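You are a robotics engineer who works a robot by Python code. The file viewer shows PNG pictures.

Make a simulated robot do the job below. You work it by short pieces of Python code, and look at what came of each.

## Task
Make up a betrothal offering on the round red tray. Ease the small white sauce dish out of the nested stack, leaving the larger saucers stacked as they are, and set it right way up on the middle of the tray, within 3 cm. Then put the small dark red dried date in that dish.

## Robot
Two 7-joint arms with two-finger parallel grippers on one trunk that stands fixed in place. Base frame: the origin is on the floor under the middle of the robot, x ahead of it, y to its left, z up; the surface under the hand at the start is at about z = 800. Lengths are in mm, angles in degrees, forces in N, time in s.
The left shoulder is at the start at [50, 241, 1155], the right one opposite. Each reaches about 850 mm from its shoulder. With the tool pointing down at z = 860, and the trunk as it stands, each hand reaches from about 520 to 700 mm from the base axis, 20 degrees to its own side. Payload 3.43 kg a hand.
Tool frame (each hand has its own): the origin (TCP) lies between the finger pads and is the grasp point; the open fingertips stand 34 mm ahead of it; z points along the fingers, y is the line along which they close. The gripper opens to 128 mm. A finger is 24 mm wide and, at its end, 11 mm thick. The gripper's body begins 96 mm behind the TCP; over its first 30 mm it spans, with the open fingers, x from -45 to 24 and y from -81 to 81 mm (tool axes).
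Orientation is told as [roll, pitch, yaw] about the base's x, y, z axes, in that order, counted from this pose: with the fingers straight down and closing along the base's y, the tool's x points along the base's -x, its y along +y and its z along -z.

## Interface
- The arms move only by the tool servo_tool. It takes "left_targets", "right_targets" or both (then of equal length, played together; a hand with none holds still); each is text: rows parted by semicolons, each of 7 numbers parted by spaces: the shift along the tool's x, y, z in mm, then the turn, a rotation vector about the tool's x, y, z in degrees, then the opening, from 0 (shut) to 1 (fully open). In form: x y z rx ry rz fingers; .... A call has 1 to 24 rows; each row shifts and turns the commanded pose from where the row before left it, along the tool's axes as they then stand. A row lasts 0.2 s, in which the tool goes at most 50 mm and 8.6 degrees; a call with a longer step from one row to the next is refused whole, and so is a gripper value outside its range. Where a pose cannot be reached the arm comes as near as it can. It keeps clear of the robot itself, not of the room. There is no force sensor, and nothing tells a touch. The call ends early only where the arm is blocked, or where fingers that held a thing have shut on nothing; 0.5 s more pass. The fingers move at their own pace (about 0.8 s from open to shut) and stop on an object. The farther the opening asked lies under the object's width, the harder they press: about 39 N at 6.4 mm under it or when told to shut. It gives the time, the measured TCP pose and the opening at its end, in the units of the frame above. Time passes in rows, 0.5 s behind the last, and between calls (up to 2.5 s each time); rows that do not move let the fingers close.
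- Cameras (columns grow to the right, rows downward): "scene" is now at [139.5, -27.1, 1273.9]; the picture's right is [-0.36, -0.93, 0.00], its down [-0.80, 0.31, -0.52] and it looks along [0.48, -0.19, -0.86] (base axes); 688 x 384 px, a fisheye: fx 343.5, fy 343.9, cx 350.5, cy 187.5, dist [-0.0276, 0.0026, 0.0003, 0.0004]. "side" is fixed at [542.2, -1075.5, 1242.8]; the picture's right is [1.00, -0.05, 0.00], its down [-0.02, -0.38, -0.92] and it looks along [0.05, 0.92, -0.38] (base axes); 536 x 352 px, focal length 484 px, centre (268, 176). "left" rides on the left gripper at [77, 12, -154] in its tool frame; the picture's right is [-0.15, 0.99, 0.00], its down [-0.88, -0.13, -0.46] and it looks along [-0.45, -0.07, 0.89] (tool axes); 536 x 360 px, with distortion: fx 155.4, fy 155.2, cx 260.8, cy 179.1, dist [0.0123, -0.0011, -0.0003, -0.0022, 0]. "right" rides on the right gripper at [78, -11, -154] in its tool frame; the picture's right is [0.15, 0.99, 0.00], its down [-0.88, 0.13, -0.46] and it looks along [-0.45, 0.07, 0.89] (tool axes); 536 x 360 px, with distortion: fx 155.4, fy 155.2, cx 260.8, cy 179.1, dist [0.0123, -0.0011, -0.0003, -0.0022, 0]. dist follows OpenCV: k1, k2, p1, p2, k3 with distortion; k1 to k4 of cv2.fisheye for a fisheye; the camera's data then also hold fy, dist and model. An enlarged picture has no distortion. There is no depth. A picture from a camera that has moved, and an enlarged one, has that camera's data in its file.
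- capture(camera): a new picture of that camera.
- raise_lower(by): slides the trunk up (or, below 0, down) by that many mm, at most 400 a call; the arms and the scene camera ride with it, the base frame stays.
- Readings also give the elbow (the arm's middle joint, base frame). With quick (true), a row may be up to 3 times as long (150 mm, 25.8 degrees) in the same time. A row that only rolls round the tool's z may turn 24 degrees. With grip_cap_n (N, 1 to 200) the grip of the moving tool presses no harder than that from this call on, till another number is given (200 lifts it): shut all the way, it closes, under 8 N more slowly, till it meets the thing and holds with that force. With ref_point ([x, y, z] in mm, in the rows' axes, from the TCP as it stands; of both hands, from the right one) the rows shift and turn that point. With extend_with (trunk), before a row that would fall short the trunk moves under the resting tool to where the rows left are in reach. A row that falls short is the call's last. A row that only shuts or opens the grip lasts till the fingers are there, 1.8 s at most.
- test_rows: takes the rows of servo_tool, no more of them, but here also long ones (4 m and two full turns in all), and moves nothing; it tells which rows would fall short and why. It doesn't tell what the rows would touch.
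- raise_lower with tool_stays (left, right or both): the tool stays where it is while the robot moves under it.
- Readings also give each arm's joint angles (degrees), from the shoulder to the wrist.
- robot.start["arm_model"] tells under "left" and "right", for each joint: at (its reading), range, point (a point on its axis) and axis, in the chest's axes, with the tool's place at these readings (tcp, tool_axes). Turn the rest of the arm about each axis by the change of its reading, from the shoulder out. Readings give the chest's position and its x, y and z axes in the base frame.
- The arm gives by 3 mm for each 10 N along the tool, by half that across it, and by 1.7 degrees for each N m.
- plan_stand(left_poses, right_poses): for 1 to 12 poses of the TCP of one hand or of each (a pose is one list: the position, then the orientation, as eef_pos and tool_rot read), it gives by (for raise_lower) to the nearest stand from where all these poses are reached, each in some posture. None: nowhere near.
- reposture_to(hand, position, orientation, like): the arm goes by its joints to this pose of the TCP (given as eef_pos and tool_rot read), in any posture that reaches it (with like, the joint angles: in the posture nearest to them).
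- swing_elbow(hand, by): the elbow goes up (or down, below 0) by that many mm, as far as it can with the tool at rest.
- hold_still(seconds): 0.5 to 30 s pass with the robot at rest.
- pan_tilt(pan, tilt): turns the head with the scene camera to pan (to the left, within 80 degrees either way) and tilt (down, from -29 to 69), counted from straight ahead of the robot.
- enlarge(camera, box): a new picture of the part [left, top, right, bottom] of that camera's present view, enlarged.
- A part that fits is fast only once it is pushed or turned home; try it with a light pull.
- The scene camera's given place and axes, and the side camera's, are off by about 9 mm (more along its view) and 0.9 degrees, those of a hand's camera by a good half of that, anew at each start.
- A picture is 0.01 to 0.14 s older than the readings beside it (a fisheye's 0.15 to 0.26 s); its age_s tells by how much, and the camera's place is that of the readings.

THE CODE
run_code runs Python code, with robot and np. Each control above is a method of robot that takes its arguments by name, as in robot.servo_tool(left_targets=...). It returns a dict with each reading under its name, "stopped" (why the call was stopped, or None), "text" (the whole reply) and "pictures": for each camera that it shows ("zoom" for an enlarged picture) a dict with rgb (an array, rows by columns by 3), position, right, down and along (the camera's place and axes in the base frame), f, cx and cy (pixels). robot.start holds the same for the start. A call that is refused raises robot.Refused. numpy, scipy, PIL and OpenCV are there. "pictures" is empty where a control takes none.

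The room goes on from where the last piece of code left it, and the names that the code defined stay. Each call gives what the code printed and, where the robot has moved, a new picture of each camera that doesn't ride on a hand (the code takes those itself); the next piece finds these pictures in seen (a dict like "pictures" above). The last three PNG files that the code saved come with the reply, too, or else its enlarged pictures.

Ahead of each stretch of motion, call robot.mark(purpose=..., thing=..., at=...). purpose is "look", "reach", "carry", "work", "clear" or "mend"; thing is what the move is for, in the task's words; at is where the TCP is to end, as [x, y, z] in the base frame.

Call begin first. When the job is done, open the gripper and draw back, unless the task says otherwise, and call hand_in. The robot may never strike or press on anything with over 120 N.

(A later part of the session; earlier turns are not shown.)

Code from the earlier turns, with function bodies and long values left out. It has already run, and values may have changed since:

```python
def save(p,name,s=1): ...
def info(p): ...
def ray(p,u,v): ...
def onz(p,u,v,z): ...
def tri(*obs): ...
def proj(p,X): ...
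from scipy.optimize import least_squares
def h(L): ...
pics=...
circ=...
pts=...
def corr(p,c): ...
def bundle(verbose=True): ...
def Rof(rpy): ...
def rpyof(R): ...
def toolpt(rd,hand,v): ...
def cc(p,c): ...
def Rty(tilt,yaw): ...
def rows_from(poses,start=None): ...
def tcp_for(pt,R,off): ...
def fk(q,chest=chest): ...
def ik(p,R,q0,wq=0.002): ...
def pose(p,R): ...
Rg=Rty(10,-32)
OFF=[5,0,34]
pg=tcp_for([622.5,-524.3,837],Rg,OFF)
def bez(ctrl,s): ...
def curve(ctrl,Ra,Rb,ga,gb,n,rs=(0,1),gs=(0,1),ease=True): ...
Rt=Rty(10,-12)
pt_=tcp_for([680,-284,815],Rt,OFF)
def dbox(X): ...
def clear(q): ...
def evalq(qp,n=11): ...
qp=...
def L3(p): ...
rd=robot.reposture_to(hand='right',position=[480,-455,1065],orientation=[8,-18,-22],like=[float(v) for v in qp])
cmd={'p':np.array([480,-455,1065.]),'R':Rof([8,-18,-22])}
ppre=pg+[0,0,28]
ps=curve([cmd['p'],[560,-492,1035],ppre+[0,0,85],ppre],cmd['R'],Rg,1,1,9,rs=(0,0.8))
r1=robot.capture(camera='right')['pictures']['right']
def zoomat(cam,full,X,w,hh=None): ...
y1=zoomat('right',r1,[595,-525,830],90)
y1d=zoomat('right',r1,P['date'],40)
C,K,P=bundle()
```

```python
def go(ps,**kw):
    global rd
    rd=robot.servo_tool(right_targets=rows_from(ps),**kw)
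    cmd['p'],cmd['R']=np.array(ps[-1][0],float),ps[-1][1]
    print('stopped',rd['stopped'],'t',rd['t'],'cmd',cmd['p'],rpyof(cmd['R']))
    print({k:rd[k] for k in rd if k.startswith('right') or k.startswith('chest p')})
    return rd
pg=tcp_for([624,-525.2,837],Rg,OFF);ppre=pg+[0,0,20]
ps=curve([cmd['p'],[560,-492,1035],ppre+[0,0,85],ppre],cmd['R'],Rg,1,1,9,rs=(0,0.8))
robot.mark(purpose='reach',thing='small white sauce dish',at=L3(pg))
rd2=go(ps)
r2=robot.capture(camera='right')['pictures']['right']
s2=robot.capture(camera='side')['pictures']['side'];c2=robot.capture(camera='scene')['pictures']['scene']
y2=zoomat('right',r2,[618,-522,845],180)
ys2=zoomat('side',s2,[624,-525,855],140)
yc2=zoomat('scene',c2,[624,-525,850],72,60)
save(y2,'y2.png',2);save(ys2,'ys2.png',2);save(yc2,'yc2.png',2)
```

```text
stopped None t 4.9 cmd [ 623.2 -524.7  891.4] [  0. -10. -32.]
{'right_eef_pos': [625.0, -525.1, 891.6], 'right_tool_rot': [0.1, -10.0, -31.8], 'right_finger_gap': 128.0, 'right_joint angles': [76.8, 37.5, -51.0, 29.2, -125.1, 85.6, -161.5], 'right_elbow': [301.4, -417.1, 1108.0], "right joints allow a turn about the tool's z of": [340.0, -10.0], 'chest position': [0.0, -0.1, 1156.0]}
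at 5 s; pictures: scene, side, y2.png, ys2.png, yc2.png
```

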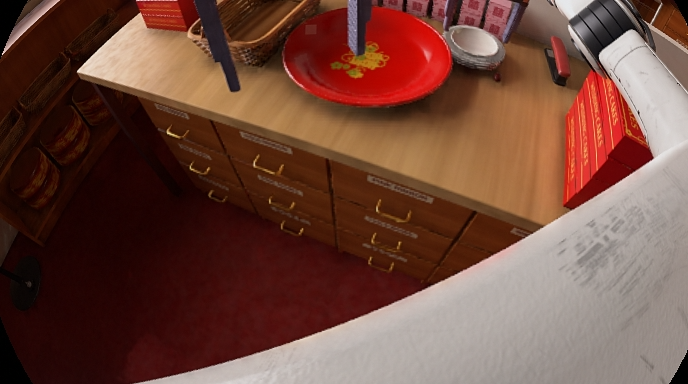

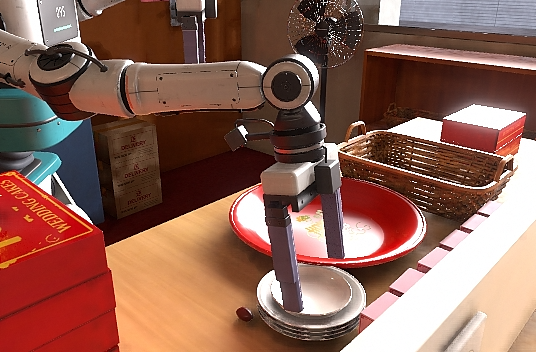

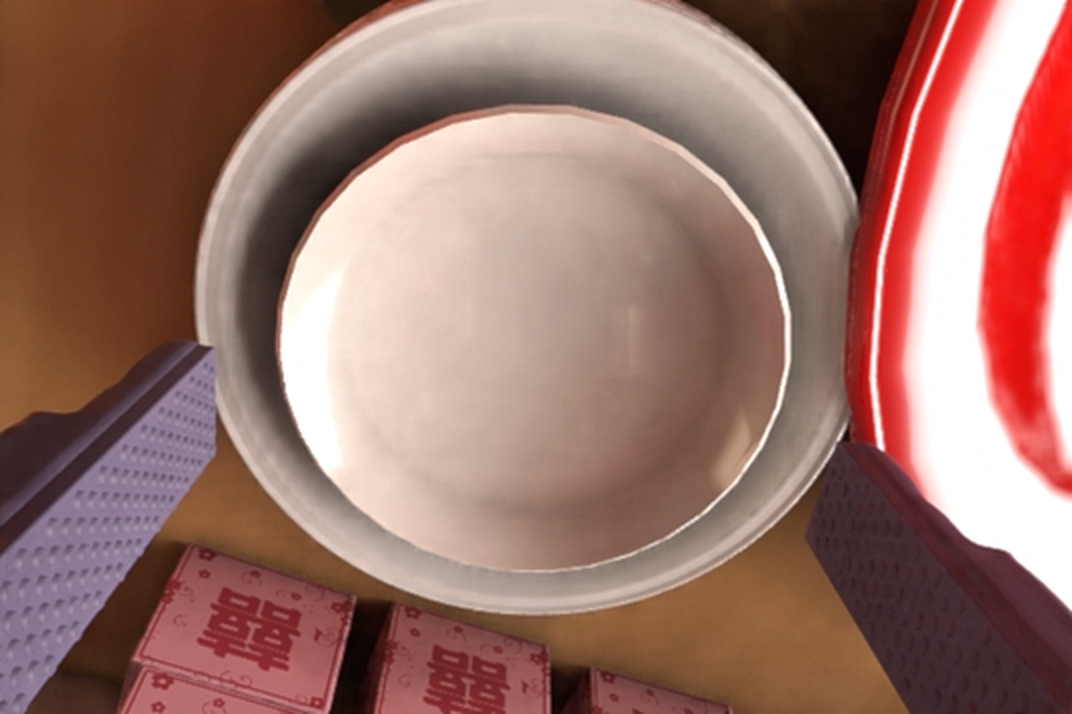

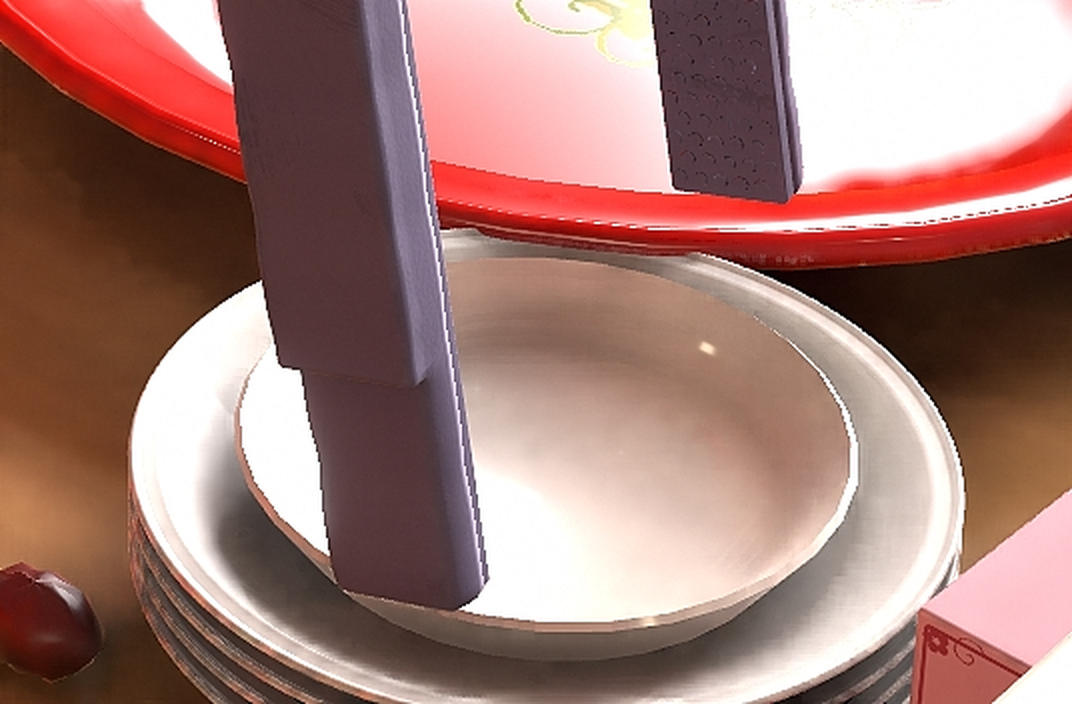

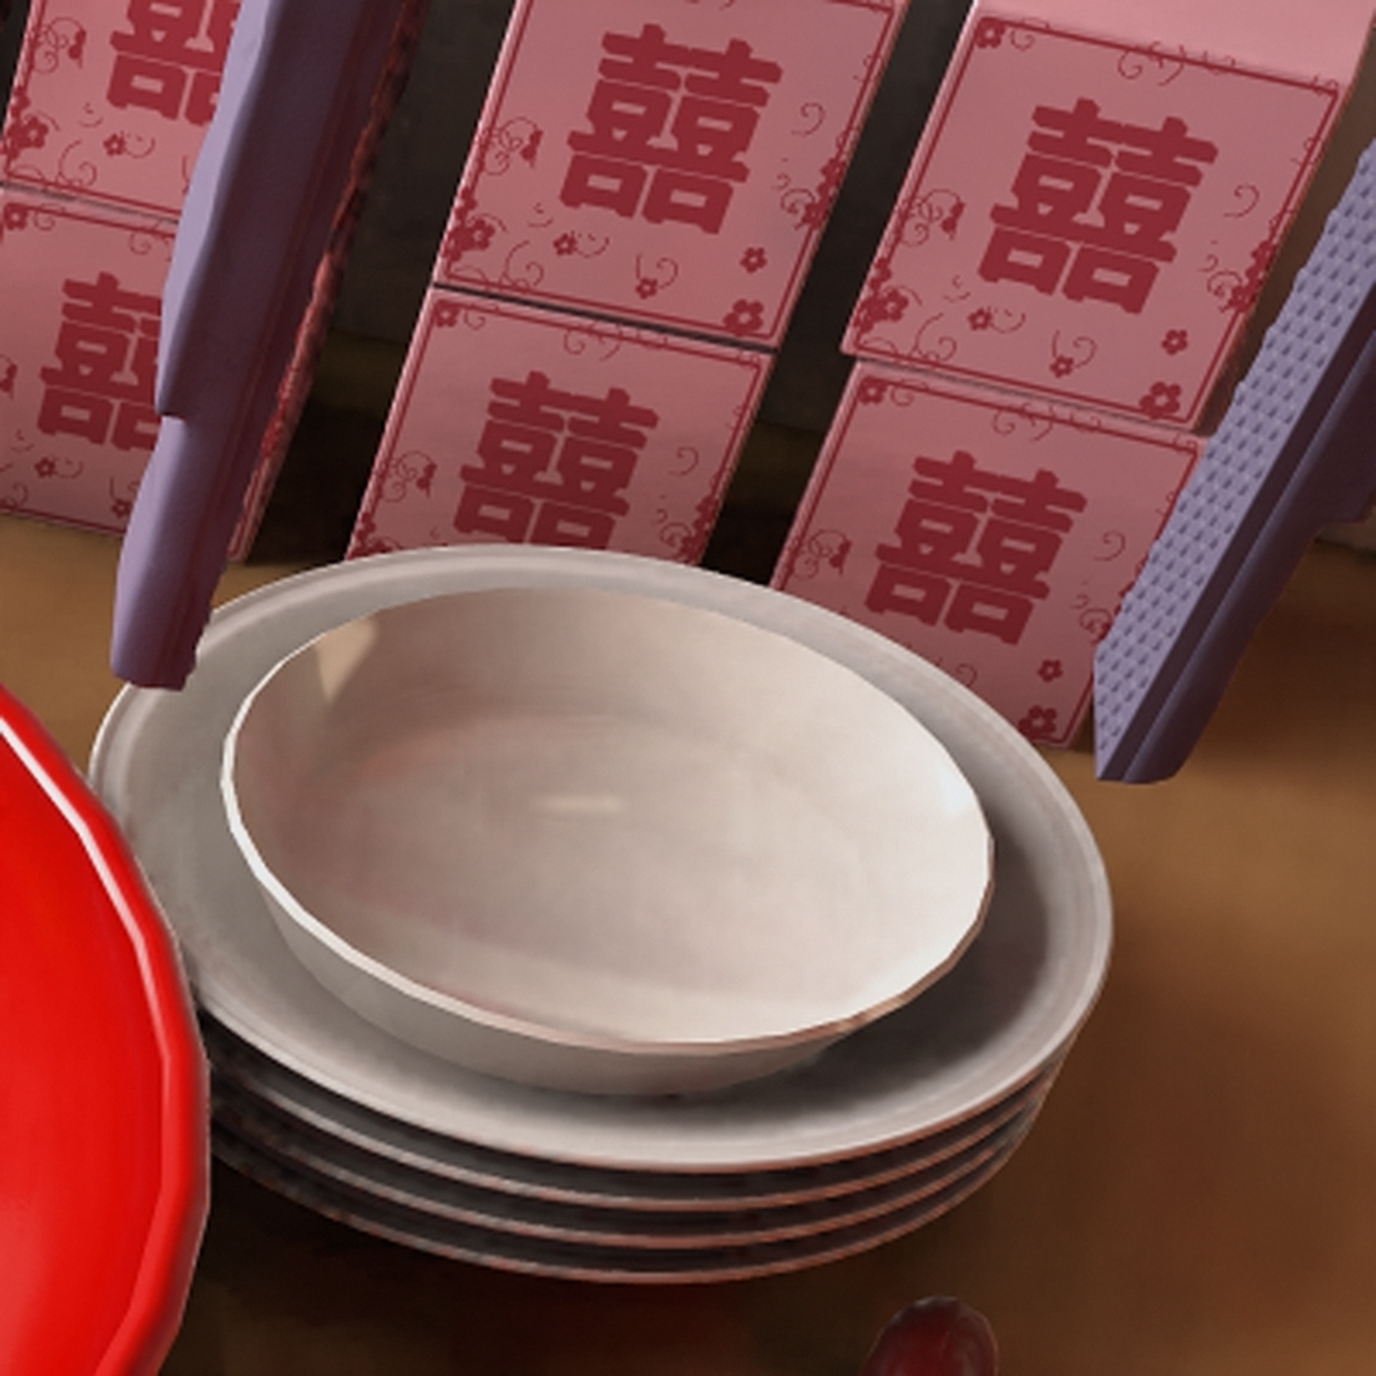

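```python
pics.update({'y2':(y2,'right'),'ys2':(ys2,'side'),'yc2':(yc2,'scene')})
circ['dish']['y2']=h([(276,340),(290,262),(345,178),(425,125),(520,104),(575,108),(675,143),(750,210),(783,275),(792,340),(775,410),(735,485),(660,542),(555,572),(450,560),(350,502),(295,420)])
circ['saucer']['y2']=h([(195,290),(215,185),(280,85),(340,35),(690,5),(780,85),(840,170),(830,455),(760,535),(660,595),(540,615),(420,593),(310,530),(240,450)])
circ['dish']['ys2']=h([(233,430),(247,380),(560,258),(680,278),(780,335),(840,400),(859,460),(835,530),(760,590),(650,623),(560,628),(270,515)])
circ['saucer']['ys2']=h([(129,470),(155,375),(230,298),(760,280),(880,350),(945,430),(965,500),(860,650),(760,692),(180,585),(280,662)])
circ['dish']['yc2']=h([(220,775),(245,700),(330,632),(440,594),(550,586),(680,605),(820,660),(930,745),(994,850),(975,935),(900,1003),(780,1043),(650,1051),(510,1027),(380,975),(270,885)])
circ['saucer']['yc2']=h([(89,780),(110,710),(260,585),(400,552),(520,544),(680,562),(850,620),(1000,715),(1085,820),(1113,930),(1060,1050),(930,1128),(720,1170),(500,1148),(330,1088),(200,1000)])
pts['Ln']={'y2':h((214,347)),'yc2':h((1098,779))}
pts['Lf']={'y2':h((215,453)),'yc2':h((1093,660)),'ys2':h((489,580))}
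pts['Rn']={'y2':h((840,442)),'yc2':h((183,690)),'ys2':h((674,188))}
pts['Rf']={'y2':h((805,537)),'ys2':h((786,203))}
C,K,P=bundle()
Rm=Rof(rd2['right_tool_rot']);pm=np.array(rd2['right_eef_pos'])
for k in ('Ln','Lf','Rn','Rf'): print(k,Rm.T@(P[k]-pm))
ya=Rg[:,1];xa=np.cross(ya,[0,0,1])
B=np.stack([xa,ya,[0,0,1]])
for k in ('Ln','Lf','Rn','Rf'): print(k,'rel dish (out, left, up)',B@(P[k]-K['dish'][:3]))
```

```text
side [ 0.03 -2.03 -2.86 -0.12 -0.72 -0.56]
scene [ 0.82  1.61  9.3  -0.52  0.32  0.57]
right [-3.95 -0.07  8.22 -0.41  0.23 -0.84]
left [-0.38  1.31  4.6   0.44 -0.7   0.18]
dish [ 622.22 -524.22  844.39   55.82]
saucer [ 622.25 -524.71  839.51   74.62]
tray [ 677.91 -284.29  837.89  179.07]
f1 [ 681.22 -215.32  804.19]
f2 [ 670.34 -232.34  803.9 ]
f3 [ 647.02 -236.03  803.8 ]
f4 [ 709.5  -305.39  804.46]
date [ 530.23 -532.15  810.04]
boxtop [ 658.82 -651.58  904.65]
boxbot [ 656.18 -655.14  802.2 ]
Ln [ 585.42 -577.39  858.85]
Lf [ 605.16 -589.46  862.32]
Rn [ 653.71 -466.89  858.34]
Rf [ 673.09 -478.98  862.08]
{'side': 0.7, 'scene': 0.9, 'right': 1.7, 'left': 1.2, 'dishz1': 0.6, 'dishz2': 0.9, 'dishzr': 0.9, 'dishzl': 0.5, 'dishy1': 0.6, 'dishy2': 0.5, 'dishys2': 0.5, 'dishyc2': 0.6, 'saucerz1': 0.7, 'saucerz2': 0.8, 'saucerzr': 0.7, 'saucerzl': 0.7, 'saucery1': 0.9, 'saucery2': 1.3, 'saucerys2': 1.6, 'sauceryc2': 0.5, 'trayz3': 0.5, 'trayz4': 0.4, 'trayzr2': 0.4, 'trayzl2': 0.2, 'f1z3': 0.1, 'f1z4': 0.5, 'f1zr2': 0.2, 'f1zl2': 0.1, 'f2z3': 0.0, 'f2z4': 0.1, 'f2zr2': 0.3, 'f2zl2': 0.2, 'f3z3': 0.4, 'f3z4': 0.1, 'f3zr2': 0.2, 'f3zl2': 0.3, 'f4z3': 0.5, 'f4zr2': 0.3, 'f4zl2': 0.5, 'datez1': 0.1, 'datez2': 0.1, 'datezr': 0.2, 'datezl': 0.2, 'datey1d': 0.6, 'boxtopz1': 0.1, 'boxtopz2': 0.1, 'boxbotz2': 0.7, 'boxbotzr': 0.1, 'boxbotzl': 0.6, 'Lny2': 0.5, 'Lnyc2':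 0.5, 'Lfy2': 0.3, 'Lfyc2': 0.6, 'Lfys2': 0.3, 'Rny2': 0.3, 'Rnyc2': 0.2, 'Rnys2': 0.3, 'Rfy2': 0.1, 'Rfys2': 0.1, 'known0zrf': 0.9, 'known1zrf': 0.4, 'known2zrf': 1.2, 'known3zrf': 0.8, 'known4zsr': 0.5, 'known5zsr': 0.6, 'known6zs': 0.6, 'known7zs': 0.2, 'known8zl2': 0.6, 'known9zl2': 0.5, 'known10z3': 0.9, 'known11z3': 0.4}
Ln [ 11.7 -65.4  31.1]
Lf [-11.7 -65.2  31.7]
Rn [12.  64.5 31.8]
Rf [-11.2  64.5  32.1]
Ln rel dish (out, left, up) [ -3.  -64.6  14.5]
Lf rel dish (out, left, up) [ 20.1 -64.4  17.9]
Rn rel dish (out, left, up) [-3.7 65.3 14. ]
Rf rel dish (out, left, up) [19.2 65.3 17.7]
at 5 s; pictures: none, as the robot has not moved
```

```python
pg=cmd['p']-1.2*xa-0.3*ya+[0,0,-19.0]
robot.mark(purpose='reach',thing='small white sauce dish',at=L3(pg))
rd3=go(curve([cmd['p'],pg],Rg,Rg,1,118/128,4,gs=(0,0.15)))
y3=zoomat('right',robot.capture(camera='right')['pictures']['right'],[620,-522,845],180)
ys3=zoomat('side',s2,[624,-525,845],130)
yc3=zoomat('scene',c2,[624,-525,850],72,60)
save(y3,'y3.png',2);save(ys3,'ys3.png',2);save(yc3,'yc3.png',2)
```

```text
stopped None t 5.9 cmd [ 622.  -524.3  872.4] [  0. -10. -32.]
{'right_eef_pos': [622.2, -523.9, 872.7], 'right_tool_rot': [0.1, -10.1, -31.8], 'right_finger_gap': 118.1, 'right_joint angles': [74.2, 38.1, -51.0, 30.6, -124.5, 83.7, -160.8], 'right_elbow': [298.7, -418.9, 1099.4], "right joints allow a turn about the tool's z of": [340.0, -10.0], 'chest position': [-0.2, 0.1, 1156.0]}
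at 6 s; pictures: scene, side, y3.png, ys3.png, yc3.png
```

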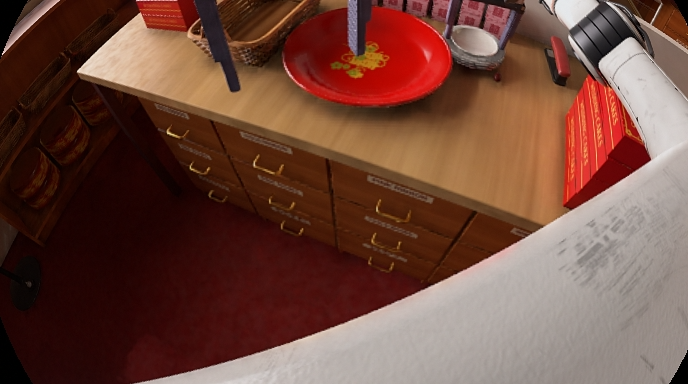

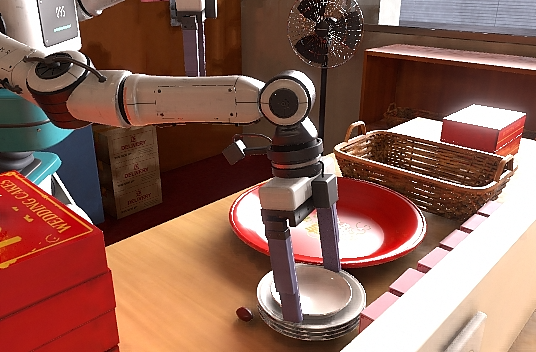

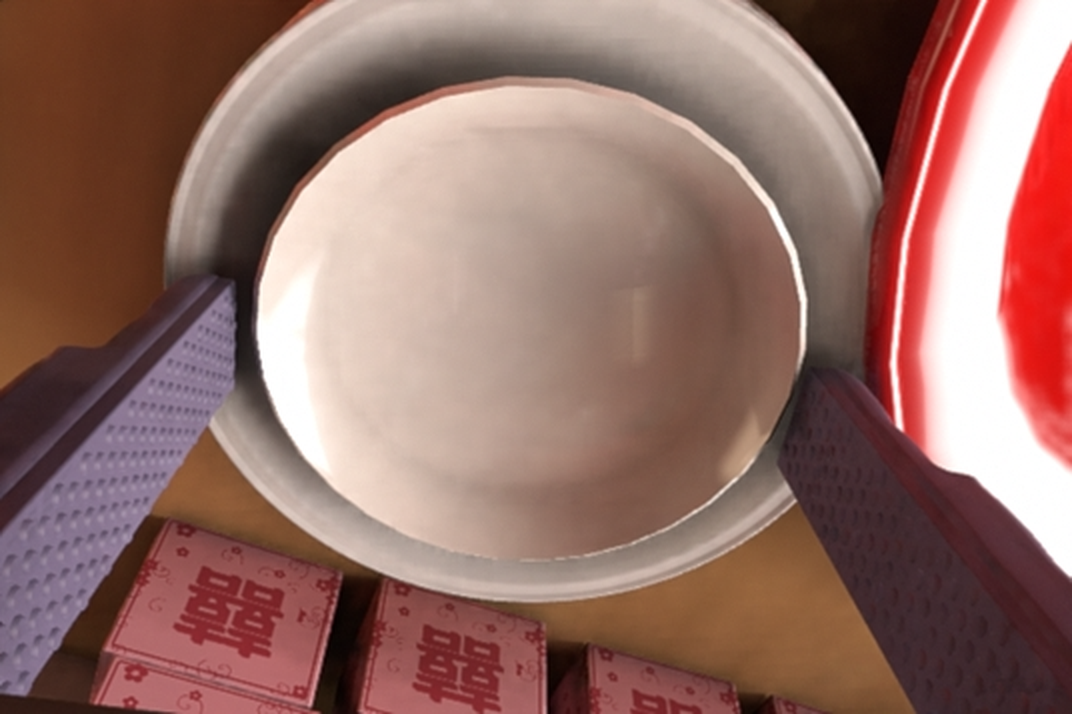

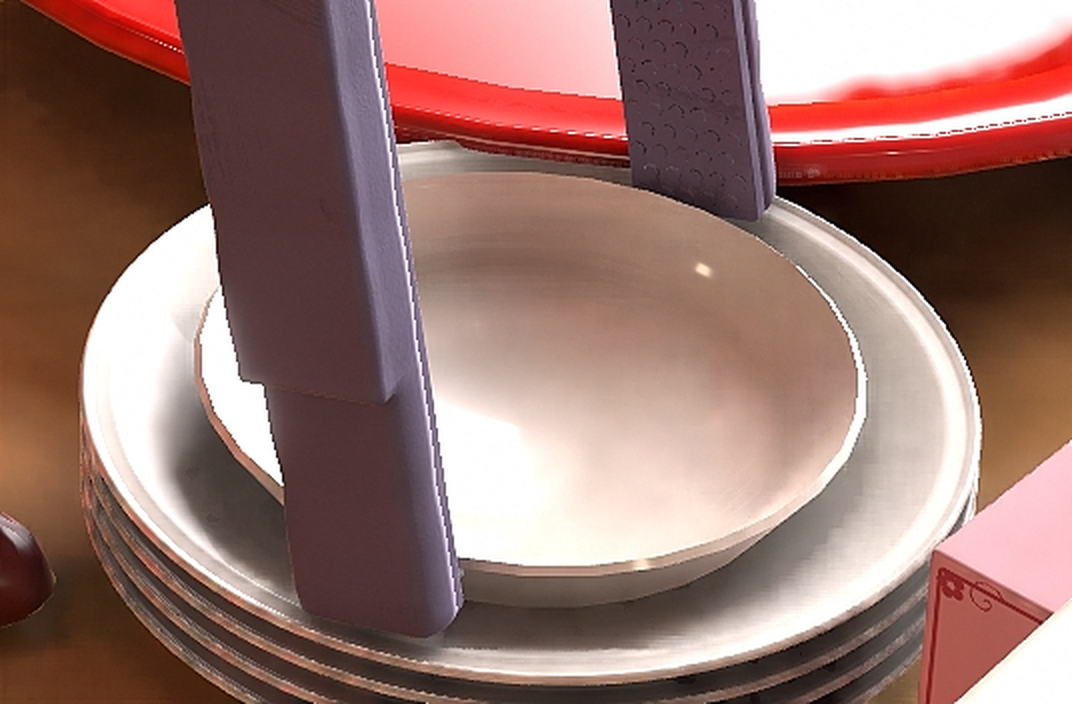

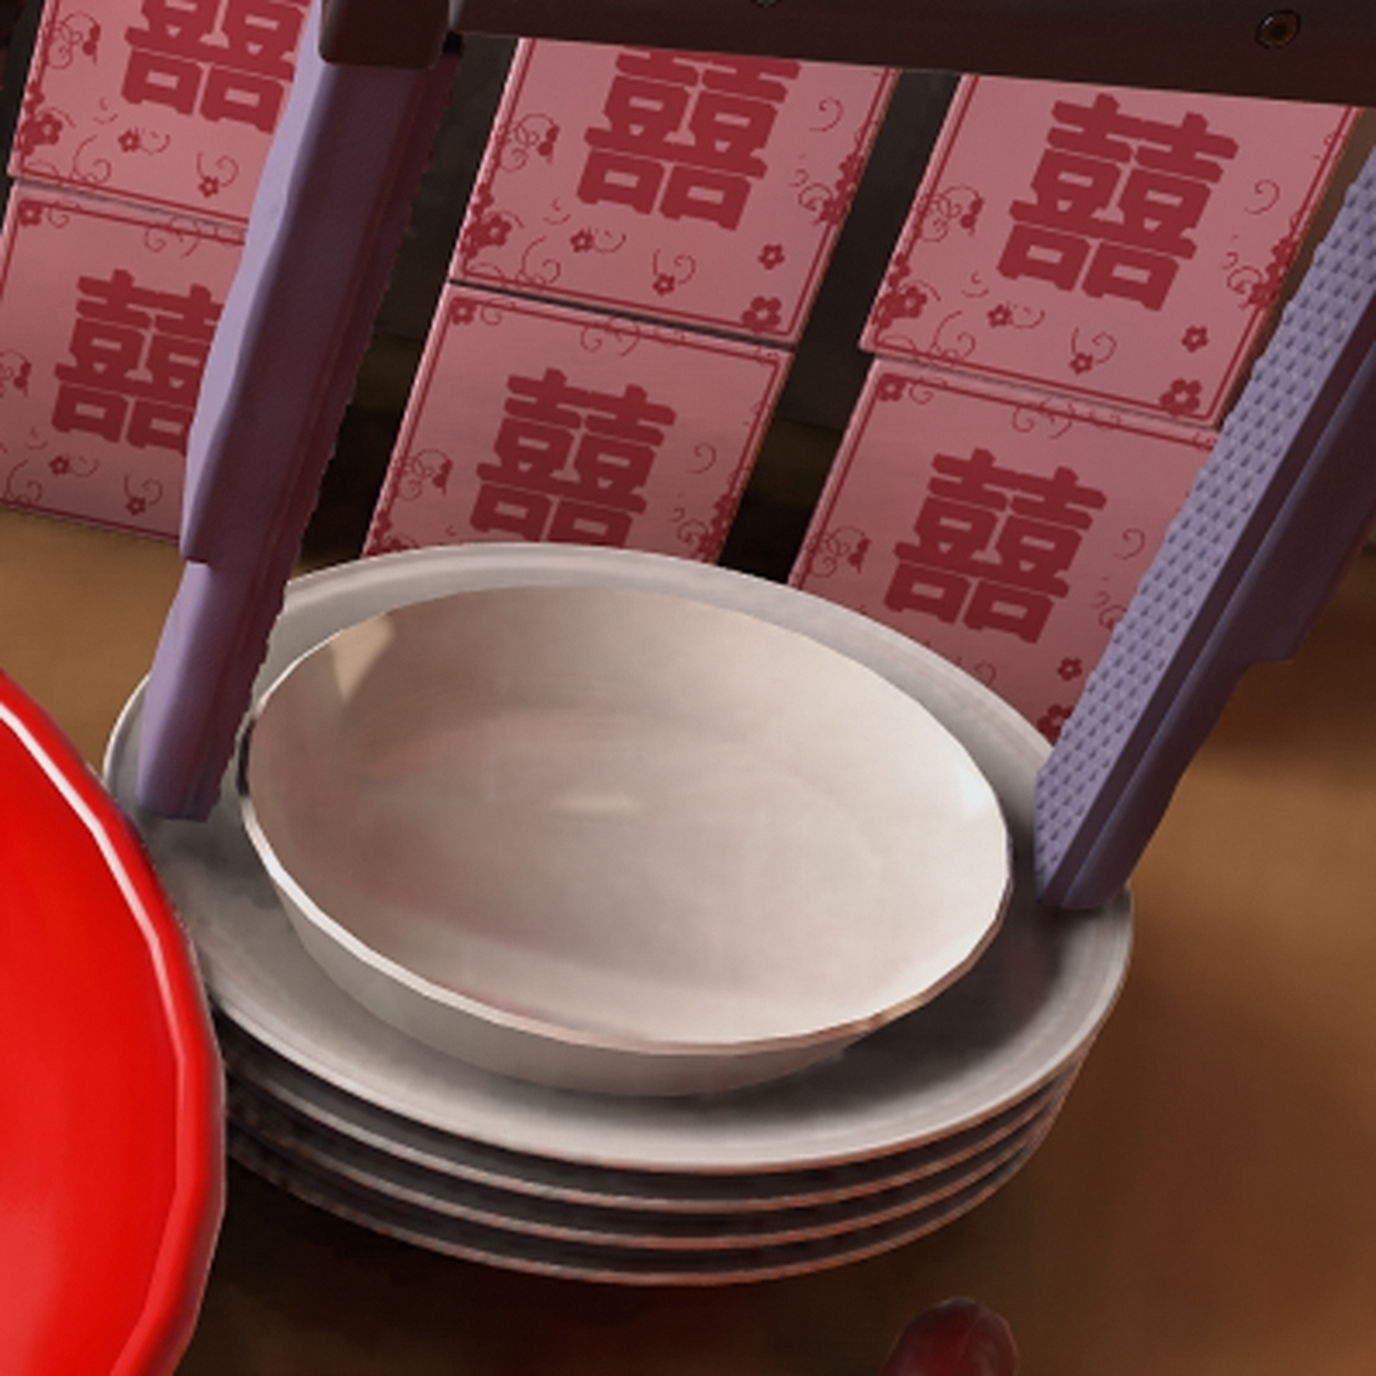

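```python
Y3,YS3,YC3=cc(y3,'right'),cc(ys3,'side'),cc(yc3,'scene')
for k,obs in {'Ln':[(Y3,234,280),(YC3,1038,903)],'Lf':[(Y3,234,385),(YC3,1035,778),(YS3,464,606)],'Rn':[(Y3,812,369),(YC3,206,820)],'Rf':[(Y3,777,462),(YS3,757,220)]}.items():
    X,e=tri(*[(p,*h((u,v))) for p,u,v in obs]);print(k,B@(X-K['dish'][:3]),np.array(e))
```

```text
Ln [ -9.4 -60.3  -1.4] [0.6 0.6]
Lf [ 17.4 -61.1  -1.2] [2.  1.7 0.8]
Rn [-7.8 58.4 -4.2] [1.1 1.1]
Rf [16.1 58.9 -3. ] [1.2 1.2]
at 6 s; pictures: none, as the robot has not moved
```

```python
def fitc(p,uvs,r,x0):
    def f(x):
        return [np.linalg.norm(onz(p,*uv,x[2])[:2]-x[:2])-r for uv in uvs]
    s=least_squares(f,x0);return s.x,np.std(s.fun)
d3=h([(255,320),(268,238),(330,155),(418,98),(515,76),(578,79),(690,120),(768,192),(797,255),(807,320),(790,395),(750,470),(665,530),(555,561),(440,547),(335,485),(275,405)])
X3,e3=fitc(Y3,d3,K['dish'][3],K['dish'][:3]);Y2=cc(y2,'right');X2,e2_=fitc(Y2,circ['dish']['y2'],K['dish'][3],K['dish'][:3])
mv=B@((Y3['position']-X3)-(Y2['position']-X2));print('hand moved',mv,e3,e2_)
for k in ('Ln','Lf','Rn','Rf'): print(k,B@(P[k]-K['dish'][:3])+mv)
YC2=cc(yc2,'scene')
X,e=tri((YC2,*h((1035-18.5,779))),(YS3,*h((464,606))));print('Lf',B@(X-K['dish'][:3]),e)
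```

```text
hand moved [ -2.5  -1.3 -19.2] 0.3641348712807018 0.2783083120729419
Ln [ -5.6 -65.9  -4.7]
Lf [ 17.6 -65.6  -1.3]
Rn [-6.2 64.  -5.2]
Rf [16.6 64.1 -1.5]
Lf [ 18.7 -61.1  -0.7] [np.float64(0.656728982022121), np.float64(0.6567289820222223)]
at 6 s; pictures: none, as the robot has not moved
```

```python
pg=cmd['p']+0.6*ya+[0,0,-0.6]
robot.mark(purpose='reach',thing='small white sauce dish',at=L3(pg))
rd4=go([(pg,Rg,0),(pg,Rg,0)],grip_cap_n=20)
if 106<rd4['right_finger_gap']<114:
    pl=pg+[0,0,40]
    robot.mark(purpose='carry',thing='small white sauce dish',at=L3(pl))
    rd5=go(curve([pg,pl],Rg,Rg,0,0,5))
y5=zoomat('right',robot.capture(camera='right')['pictures']['right'],[620,-522,885],180)
ys5=zoomat('side',s2,[624,-525,860],170)
yc5=zoomat('scene',c2,[624,-525,865],80,70)
save(y5,'y5.png',2);save(ys5,'ys5.png',2);save(yc5,'yc5.png',2)
```

```text
stopped None t 7.3 cmd [ 622.3 -523.8  871.8] [  0. -10. -32.]
{'right_eef_pos': [623.2, -522.2, 871.2], 'right_tool_rot': [0.0, -9.9, -31.8], 'right_finger_gap': 106.1, 'right_joint angles': [74.5, 37.5, -51.2, 29.5, -124.6, 83.6, -161.1], 'right_elbow': [296.5, -417.2, 1096.8], "right joints allow a turn about the tool's z of": [340.0, -10.0], 'chest position': [0.0, -0.1, 1156.0]}
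stopped None t 8.7 cmd [ 622.3 -523.8  911.8] [  0. -10. -32.]
{'right_eef_pos': [622.2, -524.0, 913.4], 'right_tool_rot': [0.0, -9.8, -31.7], 'right_finger_gap': 106.1, 'right_joint angles': [78.2, 38.8, -51.8, 32.0, -124.4, 88.3, -160.4], 'right_elbow': [300.5, -425.1, 1117.4], "right joints allow a turn about the tool's z of": [340.0, -10.0], 'chest position': [0.1, -0.1, 1156.0]}
at 9 s; pictures: scene, side, y5.png, ys5.png, yc5.png
```

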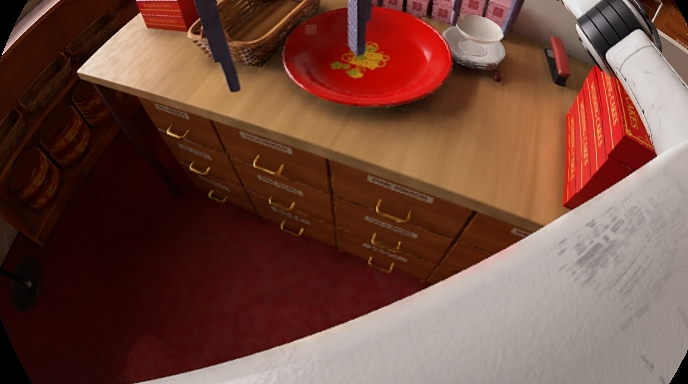

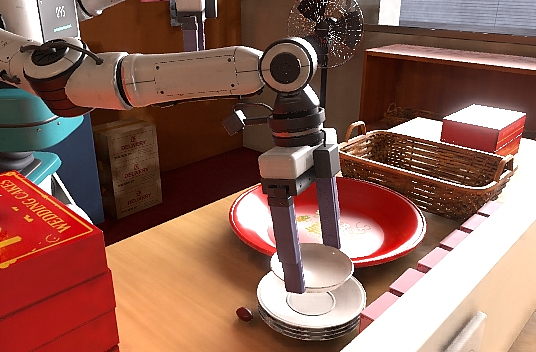

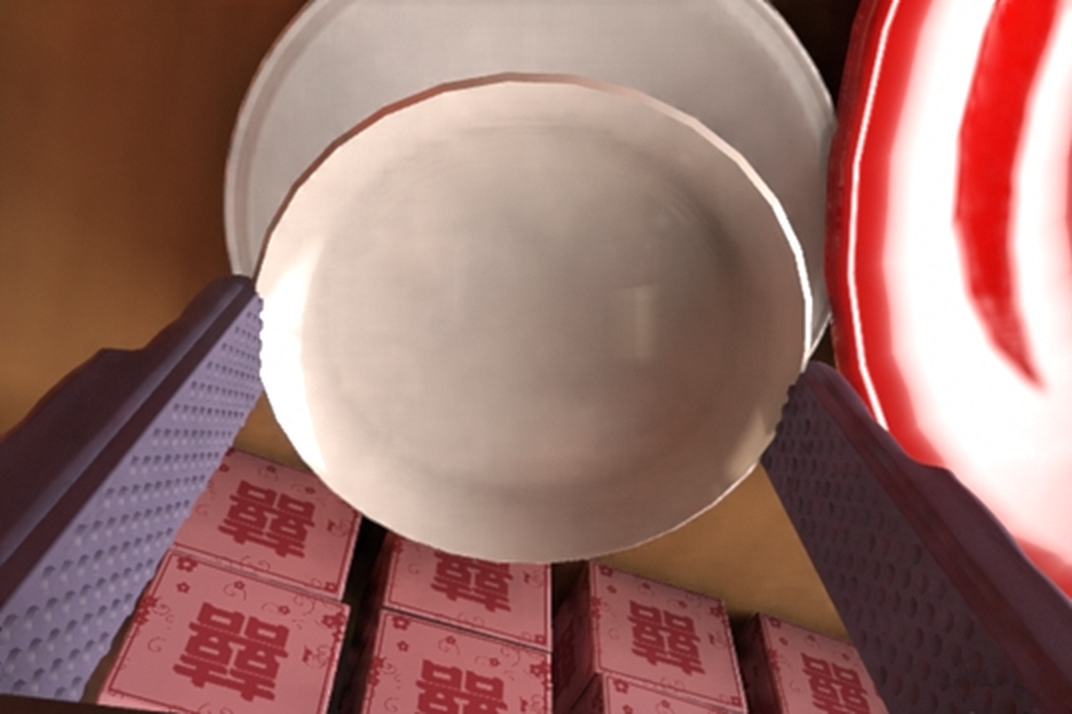

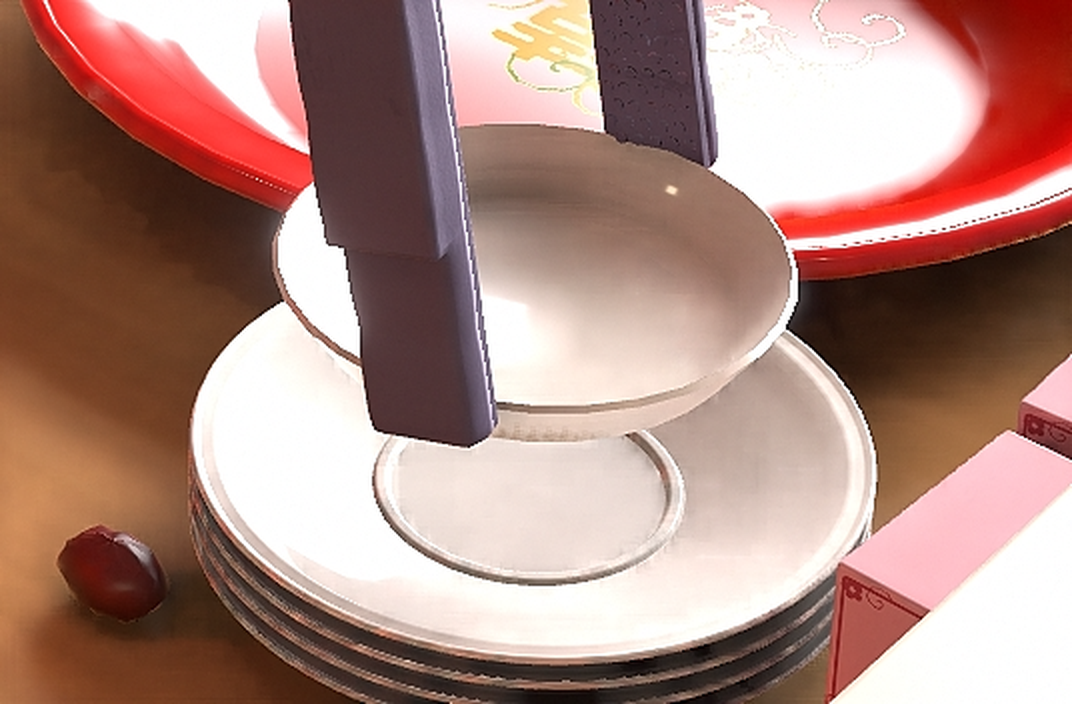

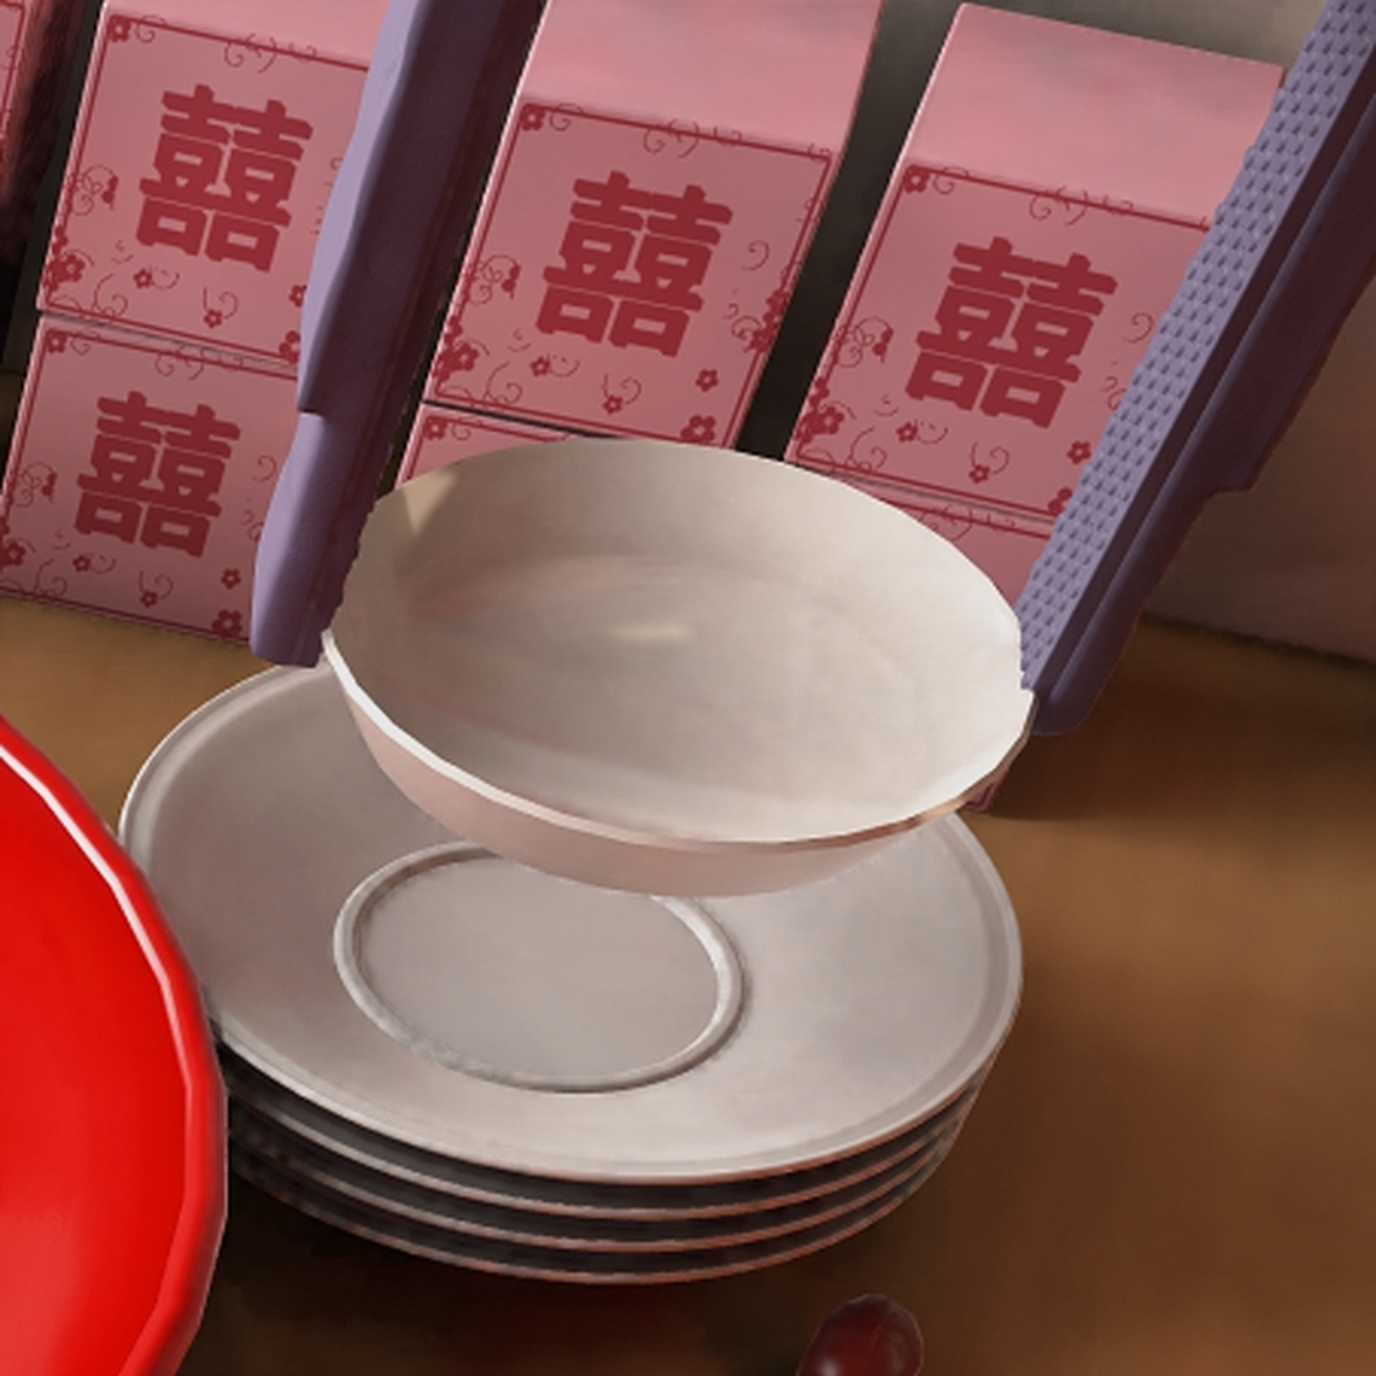

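```python
def fitc2(obs,x0):
    def f(x): return np.concatenate([[np.linalg.norm(onz(p,*uv,x[2])[:2]-x[:2])-x[3] for uv in uvs] for p,uvs in obs])
    s=least_squares(f,x0);return s.x,np.std(s.fun)
YS5,YC5,Y5=cc(ys5,'side'),cc(yc5,'scene'),cc(y5,'right')
ring=fitc2([(YS5,h([(373,487),(390,530),(450,571),(540,584),(630,565),(675,528),(685,497),(670,455)])),(YC5,h([(335,940),(360,885),(420,848),(370,1010),(470,1072),(580,1092),(690,1066),(745,990),(725,925)]))],[622,-524,825,35]);print('ring',ring)
print('saucer',fitc2([(YS5,h([(190,440),(215,360),(270,308),(820,360),(865,420),(877,480),(750,630),(550,660),(380,630),(250,555)])),(YC5,h([(119,830),(150,750),(260,672),(990,860),(1023,970),(970,1085),(850,1152),(650,1180),(450,1152),(280,1080)]))],K['saucer']))
dh=fitc2([(YS5,h([(272,255),(295,198),(520,124),(600,133),(740,190),(785,240),(799,285),(770,345),(690,392),(560,410),(320,338)])),(YC5,h([(400,488),(500,448),(620,437),(780,460),(920,525),(1000,605),(1020,755),(930,820),(760,848),(600,836),(450,783),(350,695)]))],[622,-524,884,56]);print('dish',dh)
doff=Rg.T@(dh[0][:3]-np.array(rd5['right_eef_pos']));print('dish in tool',doff)
Rt=Rty(10,-12)
ptr=tcp_for([678.3,-284.2,804.1+20],Rt,doff);print(ptr)
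ps=curve([cmd['p'],cmd['p']+[15,70,18],ptr+[-5,-25,110],ptr+[0,0,7]],Rg,Rt,0,0,14,rs=(0,0.85))
for p,R,g in ps: 
    dc=p+R@doff;print(dc,np.linalg.norm(dc[:2]-K['tray'][:2]).round())
print(robot.test_rows(right_targets=rows_from(ps+[(ptr-[0,0,3],Rt,0)]))['text'])
```

```text
ring (array([ 622.2, -524.8,  826.5,   34.6]), np.float64(0.42656401240133157))
saucer (array([ 622.6, -524.3,  839.5,   74.7]), np.float64(0.38010708836714135))
dish (array([ 621. , -524.1,  884.8,   55.8]), np.float64(0.7764580144117245))
dish in tool [ 5.9 -0.7 28. ]
[ 679.4 -283.7  852.7]
[ 622.7 -516.7  885. ] 239.0
[ 625.4 -504.5  888. ] 226.0
[ 629.2 -487.8  891.8] 209.0
[ 634.1 -467.1  895.9] 188.0
[ 639.8 -443.1  899.7] 163.0
[ 646.2 -416.8  902.3] 136.0
[ 653.  -389.2  902.6] 108.0
[ 659.7 -361.7  899.6] 80.0
[ 666.  -336.3  892.2] 53.0
[ 671.1 -315.1  880.2] 32.0
[ 674.8 -300.   865.2] 16.0
[ 676.8 -290.9  850.3] 7.0
[ 677.9 -286.3  838.5] 2.0
[ 678.3 -284.2  831.1] 0.0
every row is in reach
at 9 s; pictures: scene, side
```

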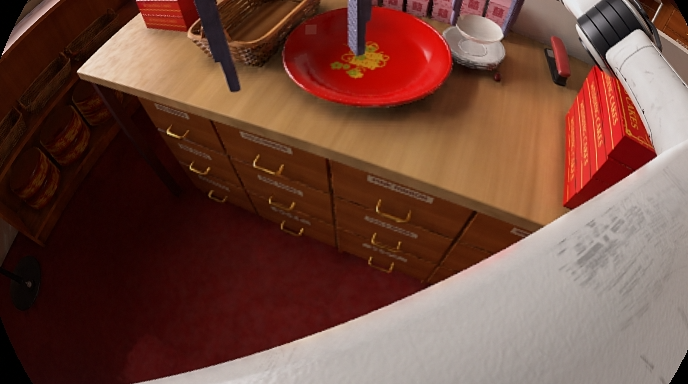

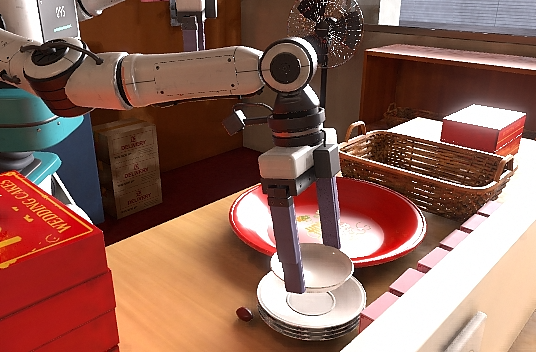

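```python
ptr=tcp_for([678.3,-284.2,823.0],Rt,doff)
ps=curve([cmd['p'],cmd['p']+[15,70,14],ptr+[-5,-25,100],ptr+[0,0,6]],Rg,Rt,0,0,14,rs=(0,0.85))+[(ptr+[0,0,2.5],Rt,0),(ptr,Rt,0)]
robot.mark(purpose='carry',thing='small white sauce dish',at=L3(ptr))
rd6=go(ps)
r6=robot.capture(camera='right')['pictures']['right']
y6=zoomat('right',r6,[676,-282,824],180)
ys6=zoomat('side',s2,[678,-284,820],100)
yc6=zoomat('scene',c2,[678,-284,820],80,70)
save(y6,'y6.png',2);save(ys6,'ys6.png',2);save(yc6,'yc6.png',1)
print(info(y5),info(y6))
```

```text
stopped None t 12.3 cmd [ 679.4 -283.7  851.6] [  0. -10. -12.]
{'right_eef_pos': [680.2, -282.9, 852.0], 'right_tool_rot': [0.3, -9.9, -12.1], 'right_finger_gap': 106.1, 'right_joint angles': [74.0, 17.3, -56.3, 33.8, -125.9, 83.1, -156.5], 'right_elbow': [344.6, -313.2, 1082.1], "right joints allow a turn about the tool's z of": [330.0, -10.0], 'chest position': [0.1, -0.1, 1155.3]}
{'position': array([ 528.1, -479. , 1052. ]), 'right': array([ 0.4,  0.9, -0. ]), 'down': array([ 0.7, -0.3,  0.6]), 'along': array([ 0.5, -0.3, -0.8]), 'f': 463.2, 'cx': 257.4, 'cy': 229.2, 'age_s': 0.038} {'position': array([ 577.1, -273.4,  991.3]), 'right': array([ 0.1,  1. , -0. ]), 'down': array([ 0.8, -0. ,  0.6]), 'along': array([ 0.6, -0.1, -0.8]), 'f': 459.4, 'cx': 254.7, 'cy': 236.3, 'age_s': 0.018}
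at 12 s; pictures: scene, side, y6.png, ys6.png, yc6.png
```

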